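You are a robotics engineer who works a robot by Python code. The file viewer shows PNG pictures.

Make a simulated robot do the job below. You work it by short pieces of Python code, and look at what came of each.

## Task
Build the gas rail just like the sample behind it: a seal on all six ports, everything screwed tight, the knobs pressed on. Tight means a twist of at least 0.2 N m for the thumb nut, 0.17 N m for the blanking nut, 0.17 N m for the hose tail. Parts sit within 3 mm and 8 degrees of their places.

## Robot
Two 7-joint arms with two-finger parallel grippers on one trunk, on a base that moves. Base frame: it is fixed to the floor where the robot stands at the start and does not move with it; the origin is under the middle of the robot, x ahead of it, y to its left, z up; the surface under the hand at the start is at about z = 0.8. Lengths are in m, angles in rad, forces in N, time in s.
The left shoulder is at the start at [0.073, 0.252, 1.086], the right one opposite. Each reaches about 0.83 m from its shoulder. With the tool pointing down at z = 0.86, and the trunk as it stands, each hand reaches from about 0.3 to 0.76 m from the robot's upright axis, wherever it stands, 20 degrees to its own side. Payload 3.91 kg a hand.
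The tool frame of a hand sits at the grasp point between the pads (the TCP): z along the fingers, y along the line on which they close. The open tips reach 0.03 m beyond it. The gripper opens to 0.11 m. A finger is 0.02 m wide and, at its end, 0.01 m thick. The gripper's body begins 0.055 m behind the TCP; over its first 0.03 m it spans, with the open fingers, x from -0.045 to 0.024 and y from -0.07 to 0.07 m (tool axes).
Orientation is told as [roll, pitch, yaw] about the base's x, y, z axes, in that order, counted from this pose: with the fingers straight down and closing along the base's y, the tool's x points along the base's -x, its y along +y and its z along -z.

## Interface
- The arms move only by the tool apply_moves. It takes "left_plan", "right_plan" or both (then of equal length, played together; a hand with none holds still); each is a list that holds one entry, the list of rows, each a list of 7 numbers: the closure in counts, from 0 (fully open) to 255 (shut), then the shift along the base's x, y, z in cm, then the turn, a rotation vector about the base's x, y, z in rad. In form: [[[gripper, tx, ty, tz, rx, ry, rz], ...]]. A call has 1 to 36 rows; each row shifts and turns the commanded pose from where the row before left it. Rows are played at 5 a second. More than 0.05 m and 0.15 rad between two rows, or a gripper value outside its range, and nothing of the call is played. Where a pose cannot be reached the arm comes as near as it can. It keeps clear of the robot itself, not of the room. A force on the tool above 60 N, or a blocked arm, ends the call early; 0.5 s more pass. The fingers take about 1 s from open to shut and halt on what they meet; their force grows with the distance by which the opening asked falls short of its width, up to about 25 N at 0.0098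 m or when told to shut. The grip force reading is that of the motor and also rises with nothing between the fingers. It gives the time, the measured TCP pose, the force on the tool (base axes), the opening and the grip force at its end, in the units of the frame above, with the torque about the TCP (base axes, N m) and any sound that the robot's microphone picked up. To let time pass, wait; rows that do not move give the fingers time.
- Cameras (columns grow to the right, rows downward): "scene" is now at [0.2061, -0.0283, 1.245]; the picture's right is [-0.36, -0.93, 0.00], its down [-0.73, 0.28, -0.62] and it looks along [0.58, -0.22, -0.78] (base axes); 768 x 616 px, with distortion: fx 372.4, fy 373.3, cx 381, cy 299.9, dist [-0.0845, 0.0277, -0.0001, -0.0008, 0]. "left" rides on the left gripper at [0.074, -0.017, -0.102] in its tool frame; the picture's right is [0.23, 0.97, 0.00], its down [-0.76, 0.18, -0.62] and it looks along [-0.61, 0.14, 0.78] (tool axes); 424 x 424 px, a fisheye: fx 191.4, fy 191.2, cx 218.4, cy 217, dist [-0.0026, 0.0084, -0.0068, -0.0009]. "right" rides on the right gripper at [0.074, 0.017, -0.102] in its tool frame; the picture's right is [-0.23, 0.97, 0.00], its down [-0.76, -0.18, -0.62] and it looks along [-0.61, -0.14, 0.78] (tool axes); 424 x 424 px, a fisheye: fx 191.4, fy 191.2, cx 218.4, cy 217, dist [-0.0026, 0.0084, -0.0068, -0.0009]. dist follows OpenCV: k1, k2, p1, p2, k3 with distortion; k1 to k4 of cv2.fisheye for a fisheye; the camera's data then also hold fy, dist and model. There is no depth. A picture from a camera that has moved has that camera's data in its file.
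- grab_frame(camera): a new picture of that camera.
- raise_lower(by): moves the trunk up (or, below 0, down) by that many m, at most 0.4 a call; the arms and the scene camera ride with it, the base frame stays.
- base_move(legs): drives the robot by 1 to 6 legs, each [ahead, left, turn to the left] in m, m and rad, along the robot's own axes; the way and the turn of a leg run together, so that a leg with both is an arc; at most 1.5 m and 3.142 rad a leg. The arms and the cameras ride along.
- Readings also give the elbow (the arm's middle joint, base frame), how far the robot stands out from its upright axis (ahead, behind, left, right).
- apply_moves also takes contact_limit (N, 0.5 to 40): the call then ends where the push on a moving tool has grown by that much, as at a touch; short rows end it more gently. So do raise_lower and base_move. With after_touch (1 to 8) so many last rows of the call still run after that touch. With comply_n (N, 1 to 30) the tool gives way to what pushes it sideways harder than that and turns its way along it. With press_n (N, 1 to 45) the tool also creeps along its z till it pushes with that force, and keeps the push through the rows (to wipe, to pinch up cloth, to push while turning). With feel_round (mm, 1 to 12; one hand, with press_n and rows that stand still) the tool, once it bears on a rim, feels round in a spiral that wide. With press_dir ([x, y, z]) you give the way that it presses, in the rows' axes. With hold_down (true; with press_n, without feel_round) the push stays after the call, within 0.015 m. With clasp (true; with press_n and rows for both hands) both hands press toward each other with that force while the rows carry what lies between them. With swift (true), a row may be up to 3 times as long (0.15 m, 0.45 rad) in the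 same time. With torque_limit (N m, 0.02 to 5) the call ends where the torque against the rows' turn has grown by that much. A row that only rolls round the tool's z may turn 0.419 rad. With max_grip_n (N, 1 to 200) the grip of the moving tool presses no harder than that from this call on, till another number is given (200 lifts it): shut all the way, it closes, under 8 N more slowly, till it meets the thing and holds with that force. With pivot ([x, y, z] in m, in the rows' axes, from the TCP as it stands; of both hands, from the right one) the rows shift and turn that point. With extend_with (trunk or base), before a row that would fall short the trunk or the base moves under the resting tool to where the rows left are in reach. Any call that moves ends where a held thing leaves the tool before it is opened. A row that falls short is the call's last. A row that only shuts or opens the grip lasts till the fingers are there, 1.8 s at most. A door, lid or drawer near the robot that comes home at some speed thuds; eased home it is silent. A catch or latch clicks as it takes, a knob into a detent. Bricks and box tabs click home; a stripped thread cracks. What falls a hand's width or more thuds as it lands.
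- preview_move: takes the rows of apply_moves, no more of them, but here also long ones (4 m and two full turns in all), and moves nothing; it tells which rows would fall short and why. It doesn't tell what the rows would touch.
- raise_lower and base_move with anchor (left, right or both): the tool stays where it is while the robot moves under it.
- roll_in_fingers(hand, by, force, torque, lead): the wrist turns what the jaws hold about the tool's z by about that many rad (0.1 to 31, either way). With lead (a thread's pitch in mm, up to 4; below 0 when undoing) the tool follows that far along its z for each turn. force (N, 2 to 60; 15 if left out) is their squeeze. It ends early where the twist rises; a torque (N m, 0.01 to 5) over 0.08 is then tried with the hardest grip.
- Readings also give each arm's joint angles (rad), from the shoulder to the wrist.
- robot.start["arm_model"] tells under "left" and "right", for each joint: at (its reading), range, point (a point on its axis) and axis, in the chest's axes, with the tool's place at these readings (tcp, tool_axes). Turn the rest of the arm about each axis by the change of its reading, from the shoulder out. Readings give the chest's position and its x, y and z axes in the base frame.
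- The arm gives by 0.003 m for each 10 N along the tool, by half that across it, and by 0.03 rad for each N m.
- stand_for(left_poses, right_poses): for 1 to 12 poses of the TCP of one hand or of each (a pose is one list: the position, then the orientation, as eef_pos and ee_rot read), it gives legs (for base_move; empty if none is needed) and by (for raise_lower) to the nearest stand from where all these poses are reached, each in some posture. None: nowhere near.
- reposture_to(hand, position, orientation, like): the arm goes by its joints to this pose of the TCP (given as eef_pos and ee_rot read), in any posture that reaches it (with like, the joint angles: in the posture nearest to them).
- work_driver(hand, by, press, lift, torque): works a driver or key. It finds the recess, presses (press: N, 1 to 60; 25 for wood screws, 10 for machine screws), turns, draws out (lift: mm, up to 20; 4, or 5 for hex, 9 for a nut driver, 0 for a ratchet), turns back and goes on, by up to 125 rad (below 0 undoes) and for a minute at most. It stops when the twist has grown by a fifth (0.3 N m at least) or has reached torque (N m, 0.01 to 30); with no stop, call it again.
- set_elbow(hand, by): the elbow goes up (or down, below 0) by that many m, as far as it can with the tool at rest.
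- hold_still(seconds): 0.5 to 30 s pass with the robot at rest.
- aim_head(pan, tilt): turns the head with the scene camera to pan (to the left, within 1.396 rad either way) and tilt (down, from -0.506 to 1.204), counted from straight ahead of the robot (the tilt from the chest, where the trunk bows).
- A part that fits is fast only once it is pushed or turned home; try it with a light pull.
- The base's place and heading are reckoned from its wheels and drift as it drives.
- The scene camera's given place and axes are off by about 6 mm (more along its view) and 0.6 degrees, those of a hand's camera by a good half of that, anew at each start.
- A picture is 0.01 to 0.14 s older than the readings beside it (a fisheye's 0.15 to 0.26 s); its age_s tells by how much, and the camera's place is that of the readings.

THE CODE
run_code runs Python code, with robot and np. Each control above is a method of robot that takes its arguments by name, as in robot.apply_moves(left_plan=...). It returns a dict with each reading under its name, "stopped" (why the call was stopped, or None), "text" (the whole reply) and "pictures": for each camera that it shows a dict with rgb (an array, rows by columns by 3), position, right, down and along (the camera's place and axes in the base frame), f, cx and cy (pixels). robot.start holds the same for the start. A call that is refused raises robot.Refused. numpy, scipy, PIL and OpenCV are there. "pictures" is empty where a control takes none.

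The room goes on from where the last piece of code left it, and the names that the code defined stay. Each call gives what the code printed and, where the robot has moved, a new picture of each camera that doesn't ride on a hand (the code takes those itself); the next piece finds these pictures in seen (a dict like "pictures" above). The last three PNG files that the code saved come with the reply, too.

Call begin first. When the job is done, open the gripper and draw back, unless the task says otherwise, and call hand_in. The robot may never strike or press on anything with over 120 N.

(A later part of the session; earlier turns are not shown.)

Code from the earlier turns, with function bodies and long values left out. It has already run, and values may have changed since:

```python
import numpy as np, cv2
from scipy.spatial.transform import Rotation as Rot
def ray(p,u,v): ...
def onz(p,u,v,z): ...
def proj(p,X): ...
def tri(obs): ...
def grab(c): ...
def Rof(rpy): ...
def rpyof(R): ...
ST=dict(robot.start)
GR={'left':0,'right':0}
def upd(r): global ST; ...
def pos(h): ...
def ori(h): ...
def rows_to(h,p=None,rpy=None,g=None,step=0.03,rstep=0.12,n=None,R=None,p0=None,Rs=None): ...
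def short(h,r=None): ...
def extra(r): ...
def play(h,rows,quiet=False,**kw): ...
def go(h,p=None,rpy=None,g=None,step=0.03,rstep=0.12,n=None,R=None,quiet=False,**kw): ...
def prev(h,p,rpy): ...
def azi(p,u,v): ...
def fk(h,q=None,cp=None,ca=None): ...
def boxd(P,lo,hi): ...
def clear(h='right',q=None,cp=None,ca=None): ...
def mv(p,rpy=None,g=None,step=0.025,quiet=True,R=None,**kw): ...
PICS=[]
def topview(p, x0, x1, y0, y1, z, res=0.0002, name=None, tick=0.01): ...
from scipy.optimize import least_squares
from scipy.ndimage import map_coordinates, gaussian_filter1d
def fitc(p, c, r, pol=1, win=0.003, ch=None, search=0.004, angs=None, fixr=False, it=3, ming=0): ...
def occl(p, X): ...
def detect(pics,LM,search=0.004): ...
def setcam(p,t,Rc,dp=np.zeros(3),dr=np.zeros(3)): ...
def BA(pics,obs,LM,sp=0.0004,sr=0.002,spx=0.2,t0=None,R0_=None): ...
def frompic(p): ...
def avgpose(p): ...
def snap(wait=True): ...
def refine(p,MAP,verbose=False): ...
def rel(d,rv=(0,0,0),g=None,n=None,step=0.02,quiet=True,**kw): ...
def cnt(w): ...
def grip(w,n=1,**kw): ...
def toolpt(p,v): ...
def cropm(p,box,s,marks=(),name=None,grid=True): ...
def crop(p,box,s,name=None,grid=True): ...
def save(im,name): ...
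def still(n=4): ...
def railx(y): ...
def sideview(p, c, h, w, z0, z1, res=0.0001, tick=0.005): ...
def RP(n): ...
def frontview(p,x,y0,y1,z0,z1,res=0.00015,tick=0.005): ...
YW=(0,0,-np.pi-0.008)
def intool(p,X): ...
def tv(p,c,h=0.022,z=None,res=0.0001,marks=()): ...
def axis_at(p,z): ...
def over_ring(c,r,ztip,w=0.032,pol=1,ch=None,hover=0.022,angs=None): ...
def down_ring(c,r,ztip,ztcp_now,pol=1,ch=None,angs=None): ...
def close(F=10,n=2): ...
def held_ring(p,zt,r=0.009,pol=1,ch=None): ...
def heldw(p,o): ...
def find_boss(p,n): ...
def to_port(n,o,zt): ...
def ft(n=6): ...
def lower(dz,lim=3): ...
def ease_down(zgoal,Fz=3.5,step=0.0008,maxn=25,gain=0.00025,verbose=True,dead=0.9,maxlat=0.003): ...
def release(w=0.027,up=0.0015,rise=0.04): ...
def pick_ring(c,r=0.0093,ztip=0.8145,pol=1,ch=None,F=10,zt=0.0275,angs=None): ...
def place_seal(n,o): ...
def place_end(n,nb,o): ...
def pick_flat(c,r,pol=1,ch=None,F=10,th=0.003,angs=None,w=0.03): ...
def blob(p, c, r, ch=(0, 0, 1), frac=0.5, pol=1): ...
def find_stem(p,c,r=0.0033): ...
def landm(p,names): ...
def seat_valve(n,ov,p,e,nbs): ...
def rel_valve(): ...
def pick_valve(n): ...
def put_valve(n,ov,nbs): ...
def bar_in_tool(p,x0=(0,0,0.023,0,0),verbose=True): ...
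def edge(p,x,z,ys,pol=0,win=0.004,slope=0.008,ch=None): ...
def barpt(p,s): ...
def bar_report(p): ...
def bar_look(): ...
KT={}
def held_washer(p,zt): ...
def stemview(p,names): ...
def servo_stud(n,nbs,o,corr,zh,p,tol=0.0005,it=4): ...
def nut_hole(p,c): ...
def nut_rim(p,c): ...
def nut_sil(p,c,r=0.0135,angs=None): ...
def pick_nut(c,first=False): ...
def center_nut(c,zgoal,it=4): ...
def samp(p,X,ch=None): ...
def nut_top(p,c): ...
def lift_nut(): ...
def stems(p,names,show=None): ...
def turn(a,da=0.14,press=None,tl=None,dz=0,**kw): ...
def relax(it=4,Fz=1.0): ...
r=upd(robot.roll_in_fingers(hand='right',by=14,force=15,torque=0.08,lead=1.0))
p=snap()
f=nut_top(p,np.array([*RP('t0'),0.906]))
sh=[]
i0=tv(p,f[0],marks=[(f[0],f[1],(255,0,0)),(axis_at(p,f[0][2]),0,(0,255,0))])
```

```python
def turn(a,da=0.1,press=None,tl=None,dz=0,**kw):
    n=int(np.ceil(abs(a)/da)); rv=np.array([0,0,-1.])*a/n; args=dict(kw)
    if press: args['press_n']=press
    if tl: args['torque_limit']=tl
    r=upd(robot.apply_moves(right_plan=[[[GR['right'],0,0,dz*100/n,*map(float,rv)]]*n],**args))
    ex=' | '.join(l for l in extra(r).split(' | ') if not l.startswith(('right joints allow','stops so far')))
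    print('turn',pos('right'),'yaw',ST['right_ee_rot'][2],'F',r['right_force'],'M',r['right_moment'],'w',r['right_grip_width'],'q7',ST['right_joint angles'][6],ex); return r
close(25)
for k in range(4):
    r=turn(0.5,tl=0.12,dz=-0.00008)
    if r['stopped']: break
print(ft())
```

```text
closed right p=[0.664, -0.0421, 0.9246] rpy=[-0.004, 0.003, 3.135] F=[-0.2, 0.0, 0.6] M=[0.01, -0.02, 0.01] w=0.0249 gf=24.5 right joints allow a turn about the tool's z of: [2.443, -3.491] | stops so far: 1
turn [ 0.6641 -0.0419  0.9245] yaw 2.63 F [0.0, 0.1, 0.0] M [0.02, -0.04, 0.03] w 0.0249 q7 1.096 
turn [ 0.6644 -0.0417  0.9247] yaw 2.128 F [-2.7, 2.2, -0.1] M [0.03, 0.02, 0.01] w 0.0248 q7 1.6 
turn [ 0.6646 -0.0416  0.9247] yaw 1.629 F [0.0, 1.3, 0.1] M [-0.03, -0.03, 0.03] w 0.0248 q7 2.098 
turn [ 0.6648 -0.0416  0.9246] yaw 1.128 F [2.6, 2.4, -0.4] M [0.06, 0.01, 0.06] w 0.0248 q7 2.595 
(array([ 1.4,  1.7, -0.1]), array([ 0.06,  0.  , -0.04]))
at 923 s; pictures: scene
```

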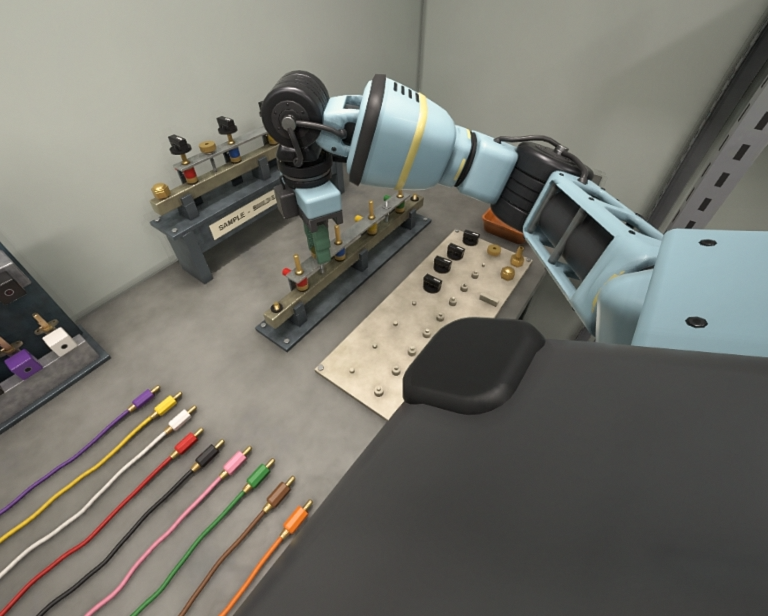

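```python
def regrip(back,w=0.035,up=0.0,F=25):
    grip(w,2); n=int(np.ceil(abs(back)/0.14))
    while n>0:
        m=min(n,36); a=back*m/n; play('right',[[GR['right'],0,0,up*100/m,0,0,a/m]]*m,True); back-=a; n-=m; up=0
    r=play('right',[[255,0,0,0,0,0,0]],True,max_grip_n=F); r=play('right',[[255,0,0,0,0,0,0]]*3,True); print('regrip',short('right'),'q7',ST['right_joint angles'][6])
def stroke(total,tl=0.12,lead=0.001,part=1.0):
    done=0
    while done<total-1e-6:
        a=min(part,total-done); r=turn(a,tl=tl,dz=-lead*a/6.283); done+=a
        if r['stopped']: return True
    return False
regrip(4.6,up=0.0006)
print(stroke(4.6)); print(ft())
```

```text
regrip right p=[0.6642, -0.0424, 0.9255] rpy=[-0.003, 0.006, -0.546] F=[-0.2, -2.1, 0.7] M=[-0.03, 0.04, 0.0] w=0.0241 gf=24.6 q7 -2.005
turn [ 0.6641 -0.0425  0.9253] yaw -1.554 F [1.9, -2.0, -0.3] M [0.01, 0.04, 0.02] w 0.0241 q7 -1.0 
turn [ 0.664  -0.0426  0.9251] yaw -2.543 F [0.0, -1.1, 0.3] M [-0.06, 0.01, 0.01] w 0.0241 q7 -0.009 
turn [ 0.6639 -0.0424  0.925 ] yaw 2.726 F [1.1, -3.4, 0.6] M [0.01, 0.02, 0.05] w 0.0241 q7 0.998 
turn [ 0.6639 -0.0425  0.9253] yaw 1.734 F [0.3, 0.1, -0.1] M [-0.01, 0.02, -0.02] w 0.0241 q7 1.995 
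turn [ 0.6639 -0.0425  0.9252] yaw 1.134 F [0.2, 1.0, 1.0] M [-0.01, 0.0, 0.02] w 0.0241 q7 2.59 
False
(array([0.9, 0. , 1.1]), array([ 0.02, -0.02, -0.04]))
at 945 s; pictures: scene
```

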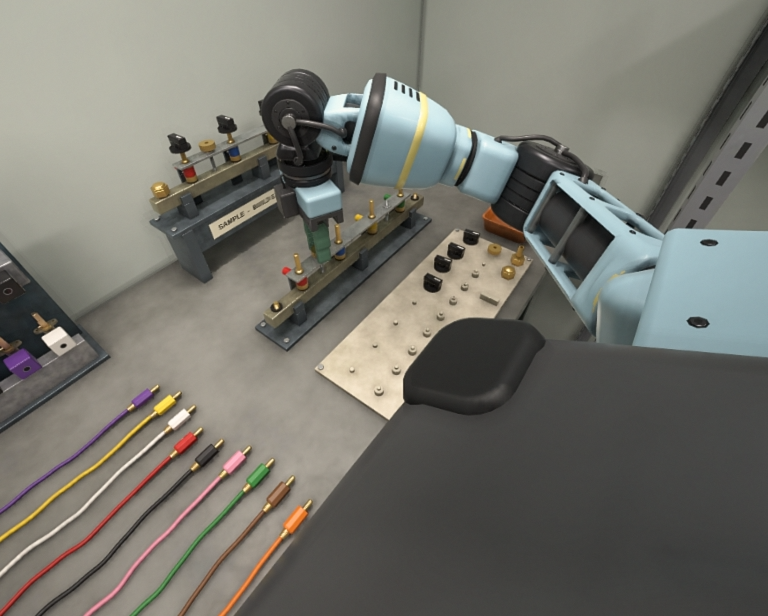

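```python
def nut_z(n,nbs):
    # height of the nut's top from its apparent shift against the stems (hand at YW)
    p=snap(); e=stems(p,nbs); f=nut_top(p,np.array([*RP(n),0.906])); g=fitc(p,f[0],0.003,pol=1,win=0.001,search=0.0015)
    o_,d_=ray(p,*proj(p,g[0])[0]); x=RP(n)[0]+e[0]; z=o_[2]+d_[2]*(x-o_[0])/d_[0]; print('nut top z',round(z,4),'hole',g[0].round(4),g[3]); return p
for q in [q for q in PICS[-6:] if q['w']>0.03]:
    e=stems(q,['p0','p1']); f=nut_top(q,np.array([*RP('t0'),0.907])); g=fitc(q,f[0],0.003,pol=1,win=0.001,search=0.0015); o_,d_=ray(q,*proj(q,g[0])[0]); x=RP('t0')[0]+e[0]; print(q['id'],o_[2]+d_[2]*(x-o_[0])/d_[0])
grip(0.035,2); rel((0,0,0.0003),rv=(0,0,2.0)); nut_z('t0',['p0','p1'])
regrip(2.6); hit=stroke(4.6); print(hit,ft())
```

```text
stem p0 edge [-0.83  0.31] 0.81 blob [1.2  1.87] 3.16
  stem p1 edge [0.49 0.44] 0.77 blob [2.23 0.19] 1.82
214 0.9078452336161246
  stem p0 edge [-0.27  0.4 ] 0.65 blob [0.83 1.  ] 3.35
  stem p1 edge [-0.7  -0.01] 0.96 blob [ 0.87 -0.04] 2.64
215 0.9064263671547214
  stem p0 edge [-0.74  1.29] 0.62 blob [0.55 2.05] 3.28
  stem p1 edge [-1.05 -0.05] 0.88 blob [0.23 0.39] 2.88
nut top z 0.9042 hole [ 0.6655 -0.0418  0.906 ] 0.8125
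regrip right p=[0.6646, -0.0429, 0.9253] rpy=[-0.004, 0.006, -0.547] F=[0.5, -0.3, -0.2] M=[0.02, -0.02, 0.0] w=0.0246 gf=24.6 q7 -2.005
turn [ 0.665  -0.0432  0.9254] yaw -1.549 F [0.2, 0.3, -0.7] M [0.01, -0.02, 0.03] w 0.0246 q7 -1.007 
turn [ 0.6647 -0.0431  0.9253] yaw -2.548 F [0.8, 1.3, -2.3] M [-0.09, -0.02, 0.04] w 0.0246 q7 -0.005 
turn [ 0.6647 -0.043   0.9253] yaw -2.811 F [-0.7, -0.1, -0.7] M [0.0, 0.0, -0.07] w 0.0246 q7 0.255 stopped in row 4 (right hand): the torque grew by the amount asked; the commanded pose is now the measured one
True (array([0.6, 0.1, 2.7]), array([0.  , 0.03, 0.  ]))
at 966 s; pictures: scene
```

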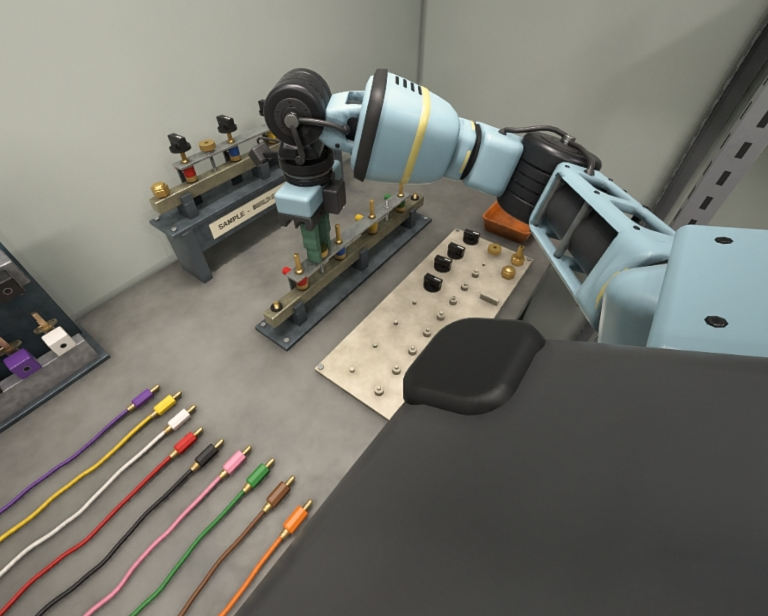

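```python
def torque(n=4):
    v=[play('right',[[GR['right'],0,0,0,0,0,0]],True)['right_moment'][2] for _ in range(n)]; return float(np.mean(v))
def tighten(goal,da=0.03,maxn=40,n=3):
    log=[]
    for k in range(maxn):
        if ST['right_joint angles'][6]>2.9: print('wrist end'); break
        r=play('right',[[GR['right'],0,0,0,0,0,-da]],True); T=(r['right_moment'][2]+n*torque(n))/(n+1); log.append((ST['right_ee_rot'][2],round(T,3)))
        s=[l for l in r['text'].split('\n') if any(w in l for w in('sound','heard','crack','click'))]
        if s: print(s)
        if T>=goal: break
    print(log,short('right')); return T
tighten(0.1,maxn=15)
```

```text
[(-2.834, 0.092), (-2.865, 0.092), (-2.894, 0.122)] right p=[0.6647, -0.0429, 0.9253] rpy=[-0.002, 0.009, -2.894] F=[-0.2, -0.3, 1.7] M=[-0.03, -0.03, 0.06] w=0.0246 gf=25.0
at 970 s; pictures: scene
```

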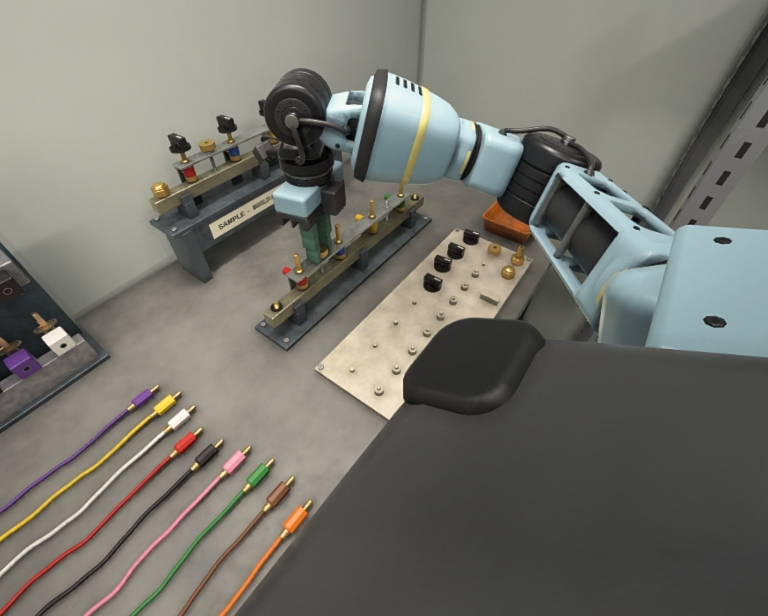

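```python
tighten(0.28,da=0.04,maxn=30); print(torque(8))
```

```text
[(-2.932, 0.13), (-2.974, 0.1), (-3.016, 0.105), (-3.048, 0.103), (-3.092, 0.125), (-3.136, 0.13), (3.108, 0.098), (3.068, 0.118), (3.031, 0.125), (2.994, 0.122), (2.952, 0.095), (2.91, 0.138), (2.868, 0.128), (2.83, 0.107), (2.79, 0.14), (2.752, 0.123), (2.711, 0.115), (2.67, 0.125), (2.631, 0.118), (2.589, 0.098), (2.55, 0.083), (2.51, 0.105), (2.47, 0.088), (2.428, 0.09), (2.394, 0.073), (2.353, 0.108), (2.31, 0.113), (2.267, 0.155), (2.229, 0.14), (2.185, 0.113)] right p=[0.6649, -0.0419, 0.9243] rpy=[-0.005, 0.01, 2.185] F=[1.3, -0.1, 3.2] M=[-0.03, 0.04, 0.05] w=0.0245 gf=25.4
0.07750000000000001
at 1013 s; pictures: scene
```

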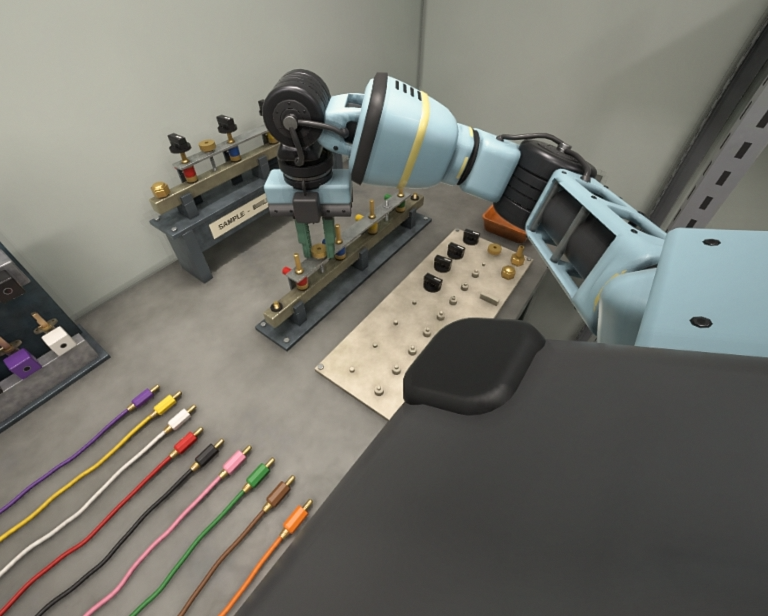

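```python
regrip(1.7,F=200); print(torque(4))
r=turn(1.5,da=0.06,tl=0.22); print(torque(4))
```

```text
regrip right p=[0.6644, -0.0438, 0.9246] rpy=[0.003, 0.011, -2.396] F=[1.3, -0.6, 0.4] M=[-0.06, -0.09, -0.06] w=0.0246 gf=25.0 q7 -0.159
0.0025
turn [ 0.6652 -0.0435  0.9231] yaw -2.506 F [1.2, -1.4, 0.3] M [0.04, -0.02, -0.09] w 0.0248 q7 -0.047 stopped in row 3 (right hand): the torque grew by the amount asked; the commanded pose is now the measured one
-0.042499999999999996
at 1022 s; pictures: scene
```

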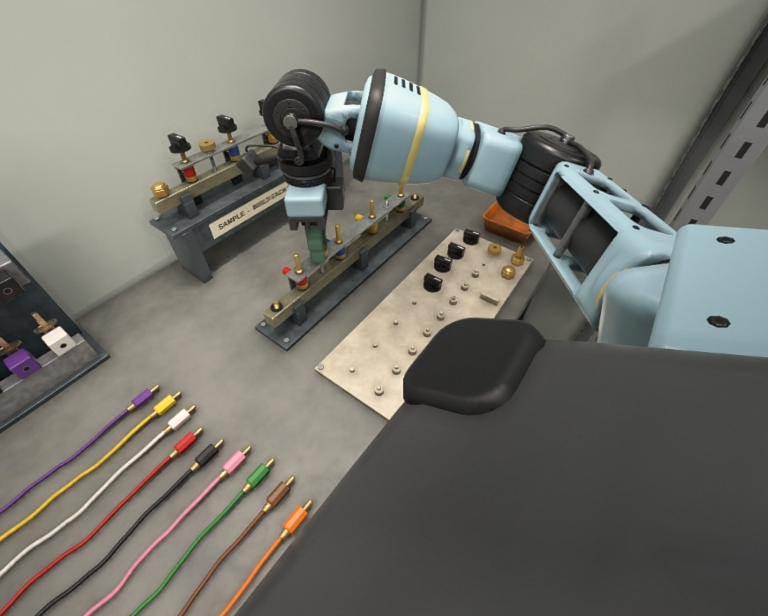

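```python
r=upd(robot.roll_in_fingers(hand='right',by=3,force=25,torque=0.3,lead=1.0)); print(short('right'),extra(r))
```

```text
right p=[0.6656, -0.0435, 0.9231] rpy=[0.002, 0.006, -2.866] F=[0.0, 0.7, -0.5] M=[0.01, 0.0, 0.03] w=0.0385 gf=0.0 stops so far: 1 | fingers rolled: 0.017 | strokes: 2 | stopped: the twist at the wrist rose to the torque asked for
at 1032 s; pictures: scene
```

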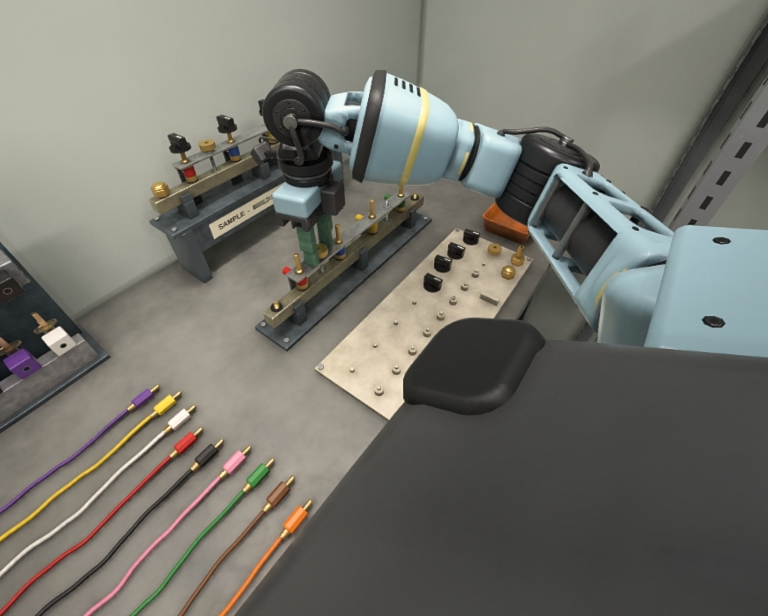

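```python
rel((0,0,0.05),step=0.012); print(ST['right_elbow'],ST['right_joint angles'])
c=np.array([0.4726,-0.3165,0.8205])
mv((0.56,-0.2,0.975),YW,g=cnt(0.034)); mv((c[0],c[1],0.94),YW); mv((c[0],c[1],0.868),YW,quiet=False); print(ST['right_elbow'],ST['right_joint angles'])
p,f=center_nut(c,0,it=2); rel((0,0,0.853-p['tcp'][2]),rv=Rot.from_matrix(Rof(YW)@p['R'].T).as_rotvec()); p,f=center_nut(c,0,it=2); lower(p['tcp'][2]-0.841,2.5)
p,f=center_nut(c,0); i1=tv(p,f[0],marks=[(f[0],f[1],(255,0,0)),(axis_at(p,f[0][2]),0,(0,255,0))])
on,i0=lift_nut(); save(np.hstack([i1,i0]),'a.png')
```

```text
right p=[0.6653, -0.0412, 0.9541] rpy=[0.002, 0.006, -2.866] F=[-0.6, 0.0, 0.6] M=[0.01, 0.0, -0.03] w=0.0002 gf=17.4 STOP:stopped in row 5 (right hand): the held thing left the tool; the commanded pose is now the measured one :: right joints allow a turn about the tool's z of: [2.618, -3.316] | stops so far: 1 | stopped in row 5 (right hand): the held thing left the tool; the commanded pose is now the measured one
[0.4014, -0.1813, 1.0571] [1.862, 1.021, -1.075, 1.672, -1.674, 1.864, 0.319]
right p=[0.4738, -0.3165, 0.8679] rpy=[-0.002, -0.005, 3.134] F=[0.4, -0.1, 0.0] M=[-0.02, -0.01, -0.02] w=0.034 gf=0.1 clr 0.092
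[0.1775, -0.2398, 1.1109] [1.641, 1.77, -1.285, 1.623, -1.489, 1.4, -0.145]
nut [ 0.75 -0.09  0.  ] (0.20364768079183435, np.float64(0.9655172413793104)) [ 0.4729 -0.3166  0.8688]
nut [ 0.91 -0.66  0.  ] (0.18433400606844277, np.float64(0.9655172413793104)) [ 0.4735 -0.3165  0.8674]
nut [-0.57 -0.02  0.  ] (0.17198422485549192, np.float64(0.7931034482758621)) [ 0.4746 -0.3172  0.8525]
nut [-0.45  0.1   0.  ] (0.2480711258581527, np.float64(0.9655172413793104)) [ 0.4745 -0.3173  0.8526]
lower [ 0.4751 -0.3167  0.8415] free [0.1, -0.1, 0.6]  
nut [-1.78  0.03  0.  ] (0.20962460832394486, np.float64(0.8275862068965517)) [ 0.4751 -0.3169  0.8412]
nut [0.72 0.34 0.  ] (0.18734289413877878, np.float64(0.9310344827586207)) [ 0.4733 -0.317   0.8411]
nut [0.6  0.16 0.  ] (0.2199785810721397, np.float64(0.9655172413793104)) [ 0.4734 -0.3169  0.8411]
nut [-0.72 -0.32  0.  ] (0.16383180591552773, np.float64(0.7931034482758621)) [ 0.4736 -0.3166  0.8418]
closed right p=[0.472, -0.3161, 0.8417] rpy=[0.005, 0.0, 3.133] F=[0.6, 0.1, 0.4] M=[0.02, -0.01, 0.02] w=0.0249 gf=18.5 right joints allow a turn about the tool's z of: [3.142, -2.793] | stops so far: 1
held [ 1.24  0.72 20.89] (0.15555107219964098, np.float64(0.6206896551724138)) 0.0249
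at 1054 s; pictures: scene, a.png
```

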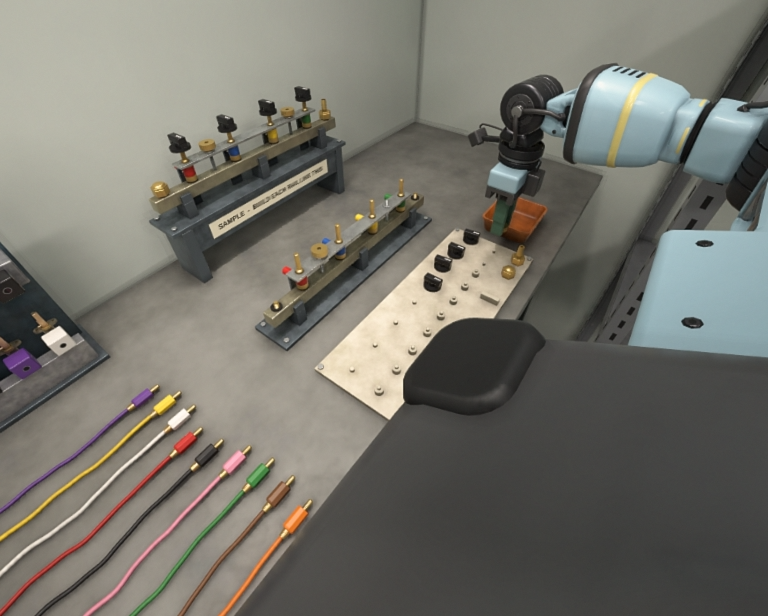

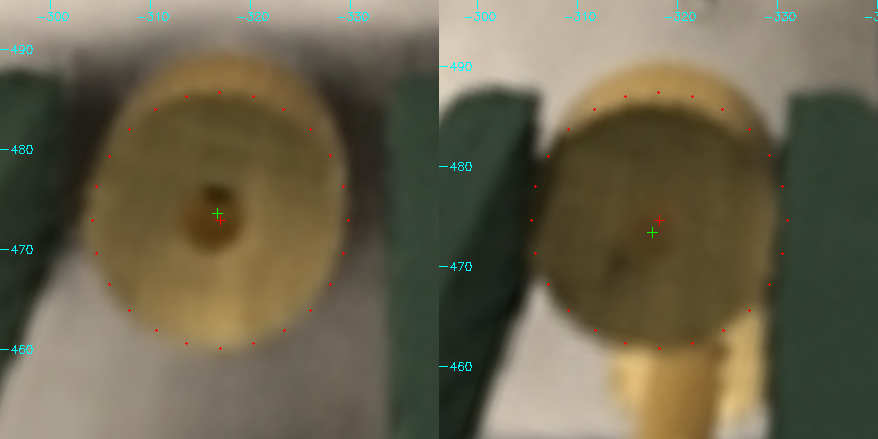

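```python
def roll(by,force,tq,lead):
    r=upd(robot.roll_in_fingers(hand='right',by=by,force=force,torque=tq,lead=lead)); GR['right']=cnt(r['right_grip_width']); print(short('right'),extra(r)); return r
rel((0,0,0.98-pos('right')[2])); mv((0.60,-0.222,0.98),YW); p=snap()
f=nut_top(p,toolpt(p,(0,0,on[2]-0.013))[0]); g=fitc(p,f[0],0.003,pol=1,win=0.001,search=0.002); print(intool(p,f[0]),f[2:],intool(p,g[0]),g[1:])
i0=tv(p,f[0],marks=[(f[0],f[1],(255,0,0)),(axis_at(p,f[0][2]),0,(0,255,0))])
on=np.array([0.0003,0.0,on[2]])
xy=RP('t1')-(Rof(YW)@on)[:2]; mv((*xy,0.98),YW); mv((*xy,0.95),YW,step=0.01); p=snap(); sh=[]; stems(p,['p2','p3'],sh)
print(edge(p,0.676,0.892,np.arange(-0.25,-0.195,0.002),pol=-1,win=0.003))
save(np.hstack([i0]+sh),'a.png'); crop(p,(60,90,380,260),5,'b.png');
```

```text
[1.43862301e-03 3.14015003e-06 2.08835195e-02] (0.22915002682329552, np.float64(0.8620689655172413)) [ 2.82496680e-04 -8.97938614e-05  2.08838531e-02] (np.float64(0.002934306555373494), 0.22820890482434542, np.float64(0.9791666666666666))
  stem p2 edge [ 0.28 -0.89] 0.69 blob [-0.76  0.36] 3.13
  stem p3 edge [-0.74 -0.31] 0.81 blob [0.43 0.33] 1.62
(np.float64(0.6761758068134884), np.float64(-0.02134171827220304), 0.7142857142857143)
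at 1061 s; pictures: scene, a.png, b.png
```

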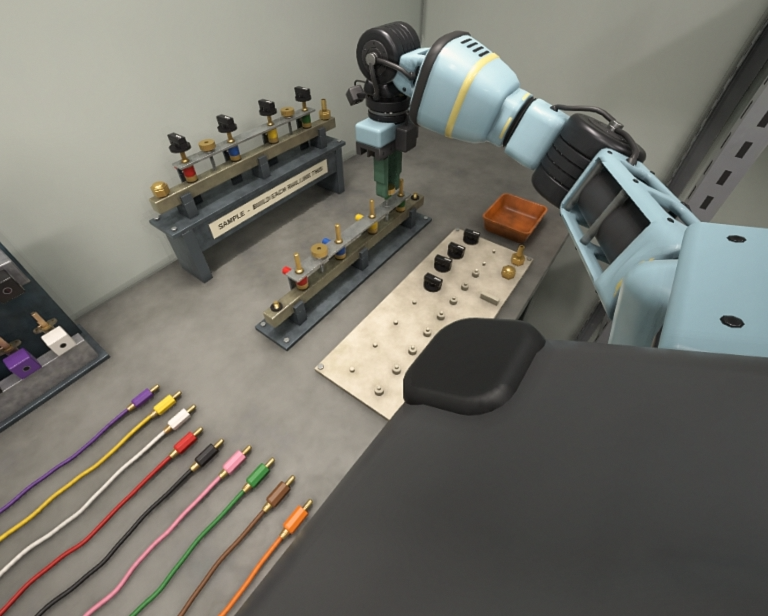

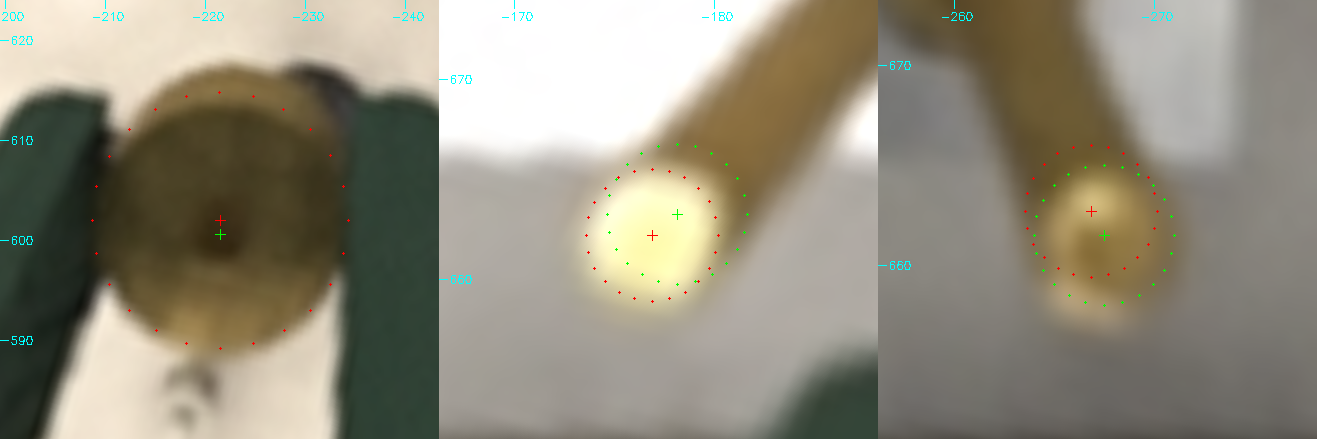

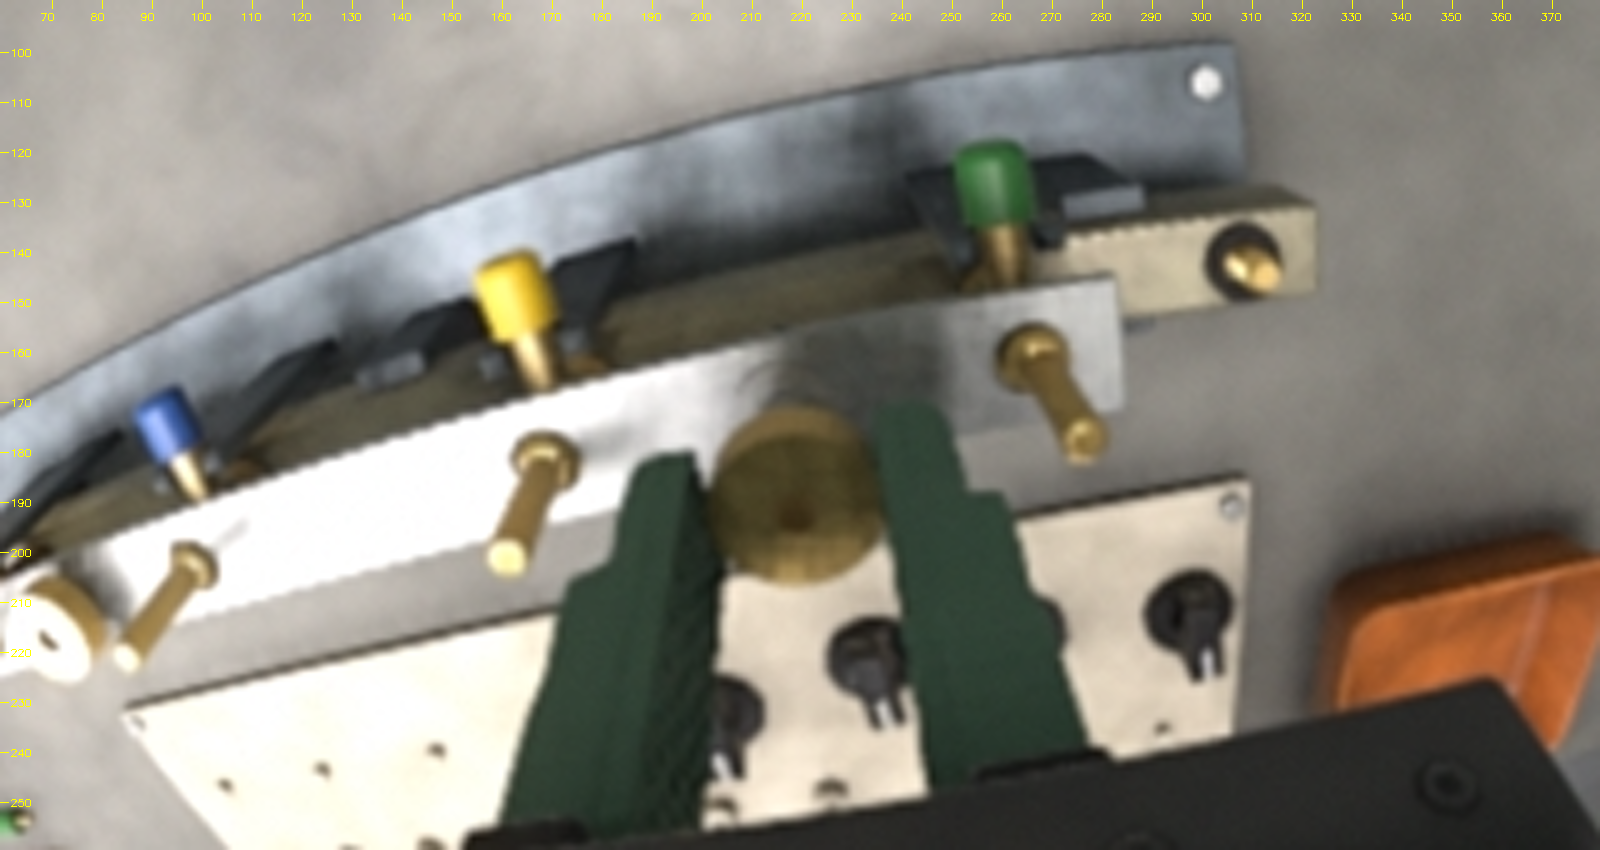

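```python
p=servo_stud('t1',['p2','p3'],on,np.array([0.0001,-0.0003]),0.9045,p)
lower(0.008,2); ok=ease_down(0.922,Fz=2.5,step=0.0006,maxn=8); p=snap(False); zb=heldw(p,on)[2]; print('nut bottom',zb)
if zb<0.8975:
    for k in range(3):
        r=turn(0.8,da=0.13,press=3,tl=0.15)
        if r['stopped']: break
```

```text
stem p2 edge [ 0.28 -0.89] 0.69 blob [-0.76  0.36] 3.13
  stem p3 edge [-0.74 -0.31] 0.81 blob [0.43 0.33] 1.62
d [0.12 1.53] 0.9148
  stem p2 edge [-0.64  1.21] 0.81 blob [-0.01  0.55] 3.22
  stem p3 edge [-0.57  0.05] 0.88 blob [1.03 0.7 ] 1.77
d [-0.46 -0.1 ] 0.9045
lower [ 0.6628 -0.2213  0.935 ] touch [1.6, -0.1, -1.4]  
  [ 0.6628 -0.2212  0.935 ] [ 1.2 -0.7  0.1] [-0.01, -0.01, -0.01]
  [ 0.6636 -0.2219  0.9322] [ 0.6 -0.5  0. ] [0.01, 0.01, 0.02]
  [ 0.6635 -0.222   0.9323] [-0.3 -0.6 -0.6] [0.0, 0.0, -0.02]
  [ 0.6624 -0.2214  0.9316] [-0.8  0.3 -0.9] [-0.03, -0.01, 0.01]
  [ 0.6613 -0.222   0.9307] [ 0.4  0.3 -0.4] [-0.02, 0.0, 0.01]
  [ 0.6613 -0.2219  0.9307] [ 0.2 -0.6 -0.8] [0.0, -0.02, 0.0]
  [ 0.663  -0.223   0.9308] [ 0.1 -0.2 -0.8] [0.04, -0.01, -0.05]
  [ 0.663  -0.223   0.9308] [ 0.7  0.2 -1.5] [0.02, 0.01, -0.04]
nut bottom 0.8967163999588168
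turn [ 0.663  -0.2226  0.9307] yaw 2.334 F [0.5, -0.3, 4.0] M [0.0, 0.05, 0.05] w 0.0249 q7 0.855 
turn [ 0.6632 -0.2225  0.9305] yaw 1.534 F [3.2, -0.1, 3.0] M [0.01, 0.0, 0.02] w 0.0249 q7 1.653 
turn [ 0.6634 -0.2227  0.9304] yaw 0.735 F [3.8, 0.4, 0.8] M [0.02, -0.04, -0.01] w 0.0249 q7 2.445
at 1078 s; pictures: scene
```

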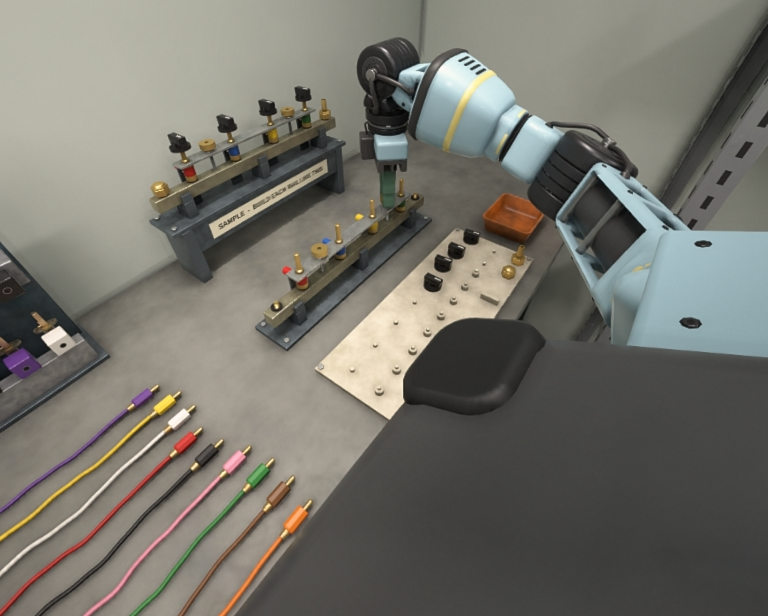

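```python
rel((0.0004,0,0.0006)); grip(0.034,2); rel((0,0,-0.0008),rv=(0,0,2.4)); p=nut_z('t1',['p2','p3'])
r=roll(28,18,0.3,1.0)
```

```text
stem p2 edge [-2.48 -0.17] 0.73 blob [-1.16  0.78] 3.25
  stem p3 edge [-2.58 -0.82] 1.0 blob [-0.2  -0.23] 1.4
nut top z 0.9052 hole [ 0.6612 -0.2224  0.906 ] 0.9375
right p=[0.6634, -0.2222, 0.9259] rpy=[-0.001, 0.006, 0.516] F=[-0.7, -0.5, -0.6] M=[-0.01, -0.01, 0.01] w=0.0385 gf=0.1 stops so far: 1 | fingers rolled: 21.468 | strokes: 8
at 1150 s; pictures: scene
```

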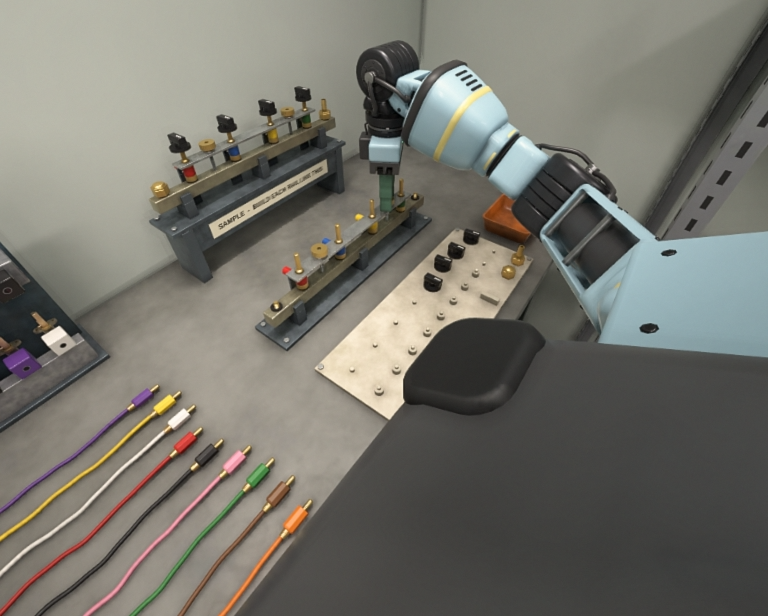

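```python
r=roll(8,25,0.3,1.0)
```

```text
right p=[0.663, -0.2206, 0.9254] rpy=[0.002, -0.007, -0.994] F=[0.1, 1.5, 0.6] M=[0.0, 0.01, 0.01] w=0.0387 gf=0.1 stops so far: 1 | fingers rolled: 7.383 | strokes: 7 | stopped: the twist at the wrist rose to the torque asked for
at 1205 s; pictures: scene
```

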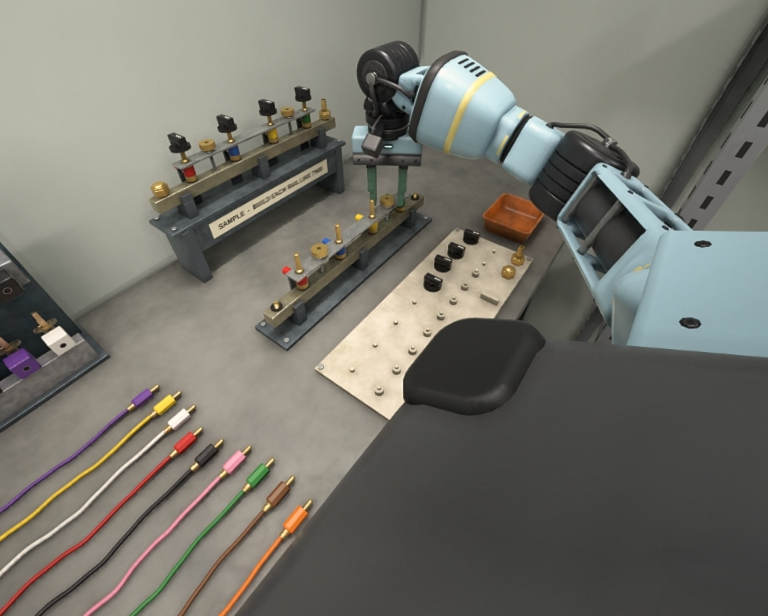

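```python
def check_tight(tl,a=0.5,da=0.04):
    play('right',[[255,0,0,0,0,0,0]],True,max_grip_n=200); play('right',[[255,0,0,0,0,0,0]]*3,True); y0=ST['right_ee_rot'][2]; print('grip',short('right'))
    r=turn(a,da=da,tl=tl); d=(y0-ST['right_ee_rot'][2]+np.pi)%(2*np.pi)-np.pi; print('turned',round(d,3),'STOP' if r['stopped'] else 'no stop'); return r['stopped'],d
check_tight(0.26); check_tight(0.26)
grip(0.036,3); rel((0,0,0.05),step=0.012); mv((*RP('t0'),0.975),YW); mv((*RP('t0'),0.94),YW); p=snap(); e=stems(p,['p0','p1']); d=RP('t0')+e-axis_at(p,0.9)[:2]; print(d)
rel((d[0],d[1],0)); lower(p['tcp'][2]-0.925,2.5); p=snap(); f=nut_top(p,np.array([*RP('t0'),0.905])); d=f[0]-axis_at(p,0.905); print(d)
rel((d[0]-0.0007,d[1],0))
check_tight(0.26); check_tight(0.26); grip(0.036,3); rel((0,0,0.05),step=0.012)
```

```text
grip right p=[0.6629, -0.2206, 0.9255] rpy=[0.002, -0.007, -0.992] F=[-0.9, 0.1, 0.6] M=[-0.01, 0.0, 0.0] w=0.0244 gf=25.1
turn [ 0.6629 -0.2205  0.9255] yaw -1.001 F [-0.6, 0.4, 0.3] M [0.02, 0.06, -0.04] w 0.0244 q7 -2.094 stopped in row 2 (right hand): the torque grew by the amount asked; the commanded pose is now the measured one
turned 0.009 STOP
grip right p=[0.6629, -0.2205, 0.9255] rpy=[0.001, -0.006, -1.001] F=[0.5, 0.8, 0.6] M=[-0.02, 0.08, 0.0] w=0.0244 gf=25.4
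turn [ 0.6629 -0.2204  0.9255] yaw -1.011 F [0.4, -0.1, 0.2] M [-0.01, 0.04, -0.05] w 0.0244 q7 -2.086 stopped in row 2 (right hand): the torque grew by the amount asked; the commanded pose is now the measured one
turned 0.01 STOP
  stem p0 edge [0.28 2.08] 0.81 blob [0.41 2.03] 3.16
  stem p1 edge [-0.56  0.99] 1.0 blob [-0.12  1.2 ] 2.82
[0.00035068 0.00052247]
lower [ 0.6653 -0.0426  0.9243] free [0.4, 0.3, -0.3]  
[0.00166097 0.00027515 0.        ]
grip right p=[0.6648, -0.0424, 0.926] rpy=[-0.005, 0.001, 3.135] F=[0.2, 1.0, 0.7] M=[0.03, -0.02, 0.04] w=0.025 gf=24.8
turn [ 0.6649 -0.0426  0.926 ] yaw 2.838 F [0.1, -1.1, -0.3] M [-0.01, 0.03, -0.02] w 0.0245 q7 0.897 stopped in row 9 (right hand): the torque grew by the amount asked; the commanded pose is now the measured one
turned 0.297 STOP
grip right p=[0.6649, -0.0426, 0.926] rpy=[-0.002, 0.001, 2.838] F=[0.4, -1.2, -1.0] M=[-0.02, -0.01, -0.03] w=0.0245 gf=24.9
turn [ 0.6649 -0.0427  0.926 ] yaw 2.813 F [0.2, 0.3, -0.1] M [0.04, -0.01, -0.09] w 0.0245 q7 0.922 stopped in row 3 (right hand): the torque grew by the amount asked; the commanded pose is now the measured one
turned 0.025 STOP
at 1231 s; pictures: scene
```

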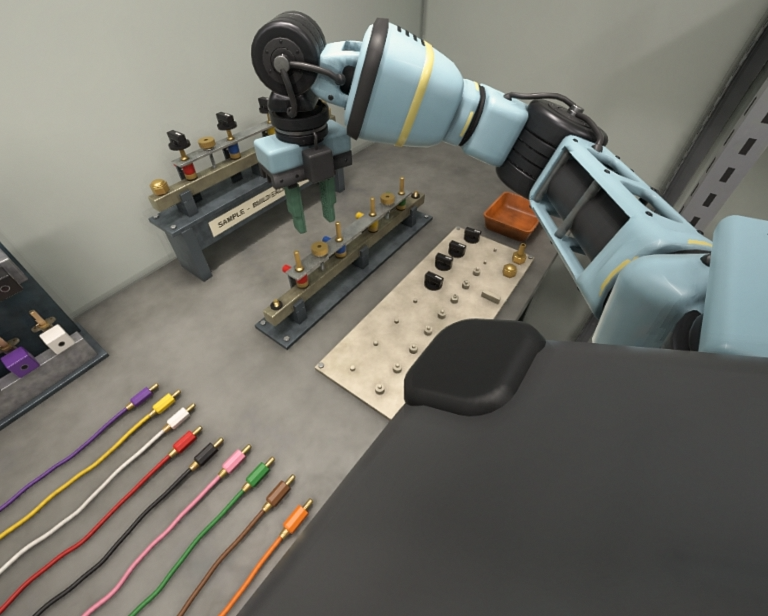

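```python
def hexfit(p,c,edges,af=0.022,yaw=0,ch='brass',win=0.0025,fityaw=False):
    # edges: list of (normal angle in deg, z); returns centre xy
    c=np.array(c[:2],float)
    for it in range(3):
        rows=[];E=[]
        for ang,z in edges:
            a=np.radians(ang)+yaw; n=np.array([np.cos(a),np.sin(a)]); t=np.array([-n[1],n[0]])
            s=np.linspace(-0.0042,0.0042,9); r=af/2+np.arange(-win,win,0.0001)
            X=c+s[:,None,None]*t+r[None,:,None]*n; X=np.concatenate([X,np.full(X.shape[:2]+(1,),z)],-1)
            V,_=samp(p,X,ch); G=gaussian_filter1d(V,3,axis=1,order=1,mode='nearest'); j=G.argmax(1)
            for k in range(9): rows.append([n[0],n[1],s[k]]); E.append(r[j[k]]-af/2)
        A=np.array(rows);E=np.array(E)
        s_=least_squares(lambda x:np.r_[(A[:,:2]@x[:2]-A[:,2]*x[2]*fityaw-E)*1000,x[2]*5],[0,0,0],loss='cauchy',f_scale=0.3,x_scale=1e-3)
        c+=s_.x[:2]; yaw+=s_.x[2]*fityaw; win=0.0016
    return c,yaw,float(np.mean(np.abs(s_.fun[:-1])<0.5))
def hexmarks(c,z,p,zv,col,af=0.022,yaw=0):
    out=[]
    for k in range(6):
        a=np.radians(60*k)+yaw; X=np.array([c[0]+af/np.sqrt(3)*np.cos(a),c[1]+af/np.sqrt(3)*np.sin(a),z]); o=p['position']; out.append((o+(X-o)*(zv-o[2])/(z-o[2]),0,col))
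    return out
HX=dict(cap=np.array([0.4264,-0.2702]),tail=np.array([0.4256,-0.3163]))
c=HX['cap']
mv((0.56,-0.2,0.975),YW,g=cnt(0.034)); mv((*c,0.94),YW); mv((*c,0.872),YW,quiet=False); p=snap()
for q in (KT['n0'],p):
    print('near bottom',hexfit(q,c,[(30,0.8075),(-30,0.8075)]),'far top',hexfit(q,c,[(150,0.8225),(210,0.8225)]))
save(np.hstack([tv(q,(*c,0.815),h=0.025,res=0.00008,marks=hexmarks(c,0.8075,q,0.815,(255,0,0))+hexmarks(c,0.8225,q,0.815,(0,0,255))) for q in (KT['n0'],p)]),'a.png')
```

```text
right p=[0.4263, -0.2696, 0.8701] rpy=[0.0, 0.003, 3.136] F=[-0.2, -0.6, -0.2] M=[0.0, 0.03, -0.01] w=0.0337 gf=0.1 clr 0.104
near bottom (array([ 0.42488132, -0.27020544]), np.float64(0.0), 1.0) far top (array([ 0.42705901, -0.27042583]), np.float64(0.0), 0.8333333333333334)
near bottom (array([ 0.42475726, -0.27050464]), np.float64(0.0), 1.0) far top (array([ 0.42668861, -0.27122771]), np.float64(0.0), 1.0)
at 1237 s; pictures: scene, a.png
```

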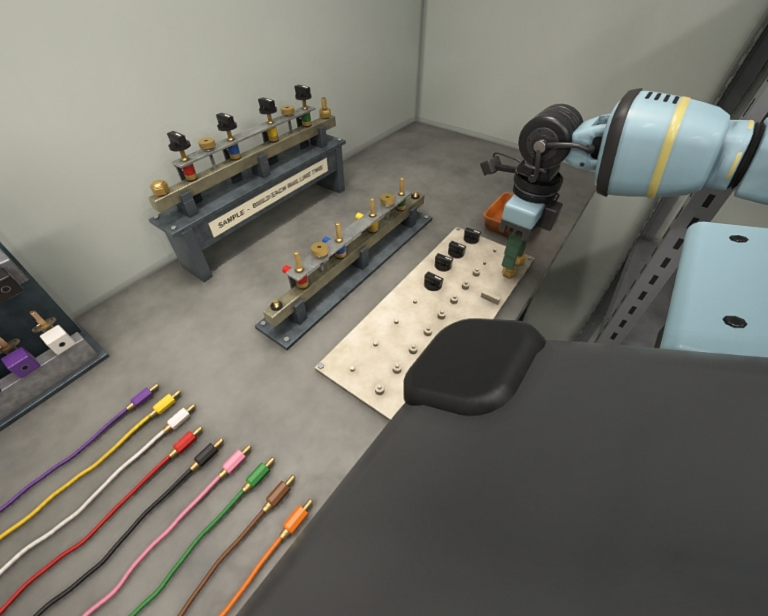

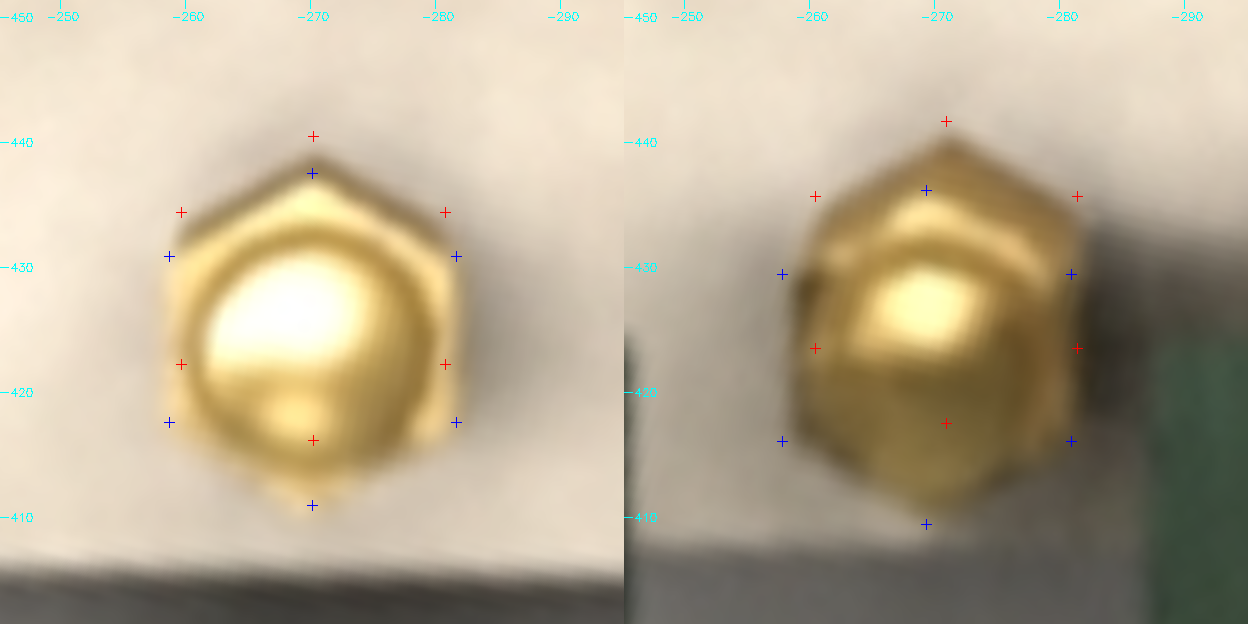

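```python
def hexc(p,c,zb,h=0.015,af=0.021):
    a=hexfit(p,c,[(30,zb),(-30,zb)],af=af); b=hexfit(p,c,[(150,zb+h),(210,zb+h)],af=af); return (a[0]+b[0])/2,(a[2],b[2],round((a[0][0]-b[0][0])*1000,2))
def pick_hex(n,first=False,far=True):
    c=HX[n].copy()
    if not first: mv((*c,0.96),YW,g=cnt(0.034)); mv((*c,0.872),YW,step=0.015)
    def meas(p,c,zb):
        if far: return hexc(p,c,zb)
        a=hexfit(p,c,[(30,zb),(-30,zb)],af=0.021); return a[0]+np.array([NB,0]),a[2]
    for zt in(0.856,None):
        p=snap(); cc,q=meas(p,c,0.8075); d=cc-axis_at(p,0.815)[:2]; print((d*1000).round(2),q); assert np.linalg.norm(d)<0.004
        if zt: rel((d[0],d[1],zt-p['tcp'][2]),rv=Rot.from_matrix(Rof(YW)@p['R'].T).as_rotvec(),step=0.008)
        else: rel((d[0]*.7,d[1]*.7,0)); lower(p['tcp'][2]-0.8408,2.5)
    for k in range(4):
        p=snap(); cc,q=meas(p,c,0.8075); d=cc-axis_at(p,0.815)[:2]; print('low',(d*1000).round(2),q,p['tcp'].round(4))
        if np.linalg.norm(d)<0.0005: break
        rel((d[0]*.7,d[1]*.7,0))
    i0=tv(p,(*c,0.815),marks=hexmarks(cc,0.8075,p,0.815,(255,0,0))+hexmarks(cc,0.8225,p,0.815,(0,0,255)))
    close(20); zg=snap(False)['tcp'][2]; rel((0,0,0.015),step=0.003,contact_limit=6); rel((0,0,0.1)); mv((0.58,-0.2,0.98),YW)
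    p=snap(); b=toolpt(p,(0,0,zg-0.8075))[0]; cc,q=meas(p,b[:2],b[2]); o=intool(p,(*cc,b[2])); print('held',(o*1000).round(2),q,p['w'])
    return o,np.hstack([i0,tv(p,(*cc,b[2]+0.0075),marks=hexmarks(cc,b[2],p,b[2]+0.0075,(255,0,0))+hexmarks(cc,b[2]+0.015,p,b[2]+0.0075,(0,0,255)))])
oc,a=pick_hex('cap',True); save(a,'a.png')
```

```text
[-0.17 -0.87] (1.0, 1.0, np.float64(-0.91))
[0.36 0.78] (1.0, 0.9444444444444444, np.float64(-0.77))
lower [ 0.4264 -0.271   0.8425] free [-0.3, 0.2, 0.9]  
low [-0.81 -0.04] (1.0, 1.0, np.float64(-0.54)) [ 0.4266 -0.2704  0.8415]
low [-0.77 -0.07] (1.0, 1.0, np.float64(-0.6)) [ 0.4266 -0.2705  0.8416]
low [0.26 0.49] (1.0, 0.9444444444444444, np.float64(-0.77)) [ 0.4257 -0.2711  0.8414]
low [ 0.25 -0.94] (1.0, 0.8888888888888888, np.float64(-0.78)) [ 0.4267 -0.2684  0.8408]
closed right p=[0.427, -0.2696, 0.8412] rpy=[0.005, -0.006, 3.134] F=[-0.6, -0.6, -0.2] M=[0.0, -0.01, 0.02] w=0.0214 gf=19.6 right joints allow a turn about the tool's z of: [2.967, -2.967] | stops so far: 1
held [ 0.6  -0.93 33.19] (0.8333333333333334, 0.6111111111111112, np.float64(-0.93)) 0.0214
at 1254 s; pictures: scene, a.png
```

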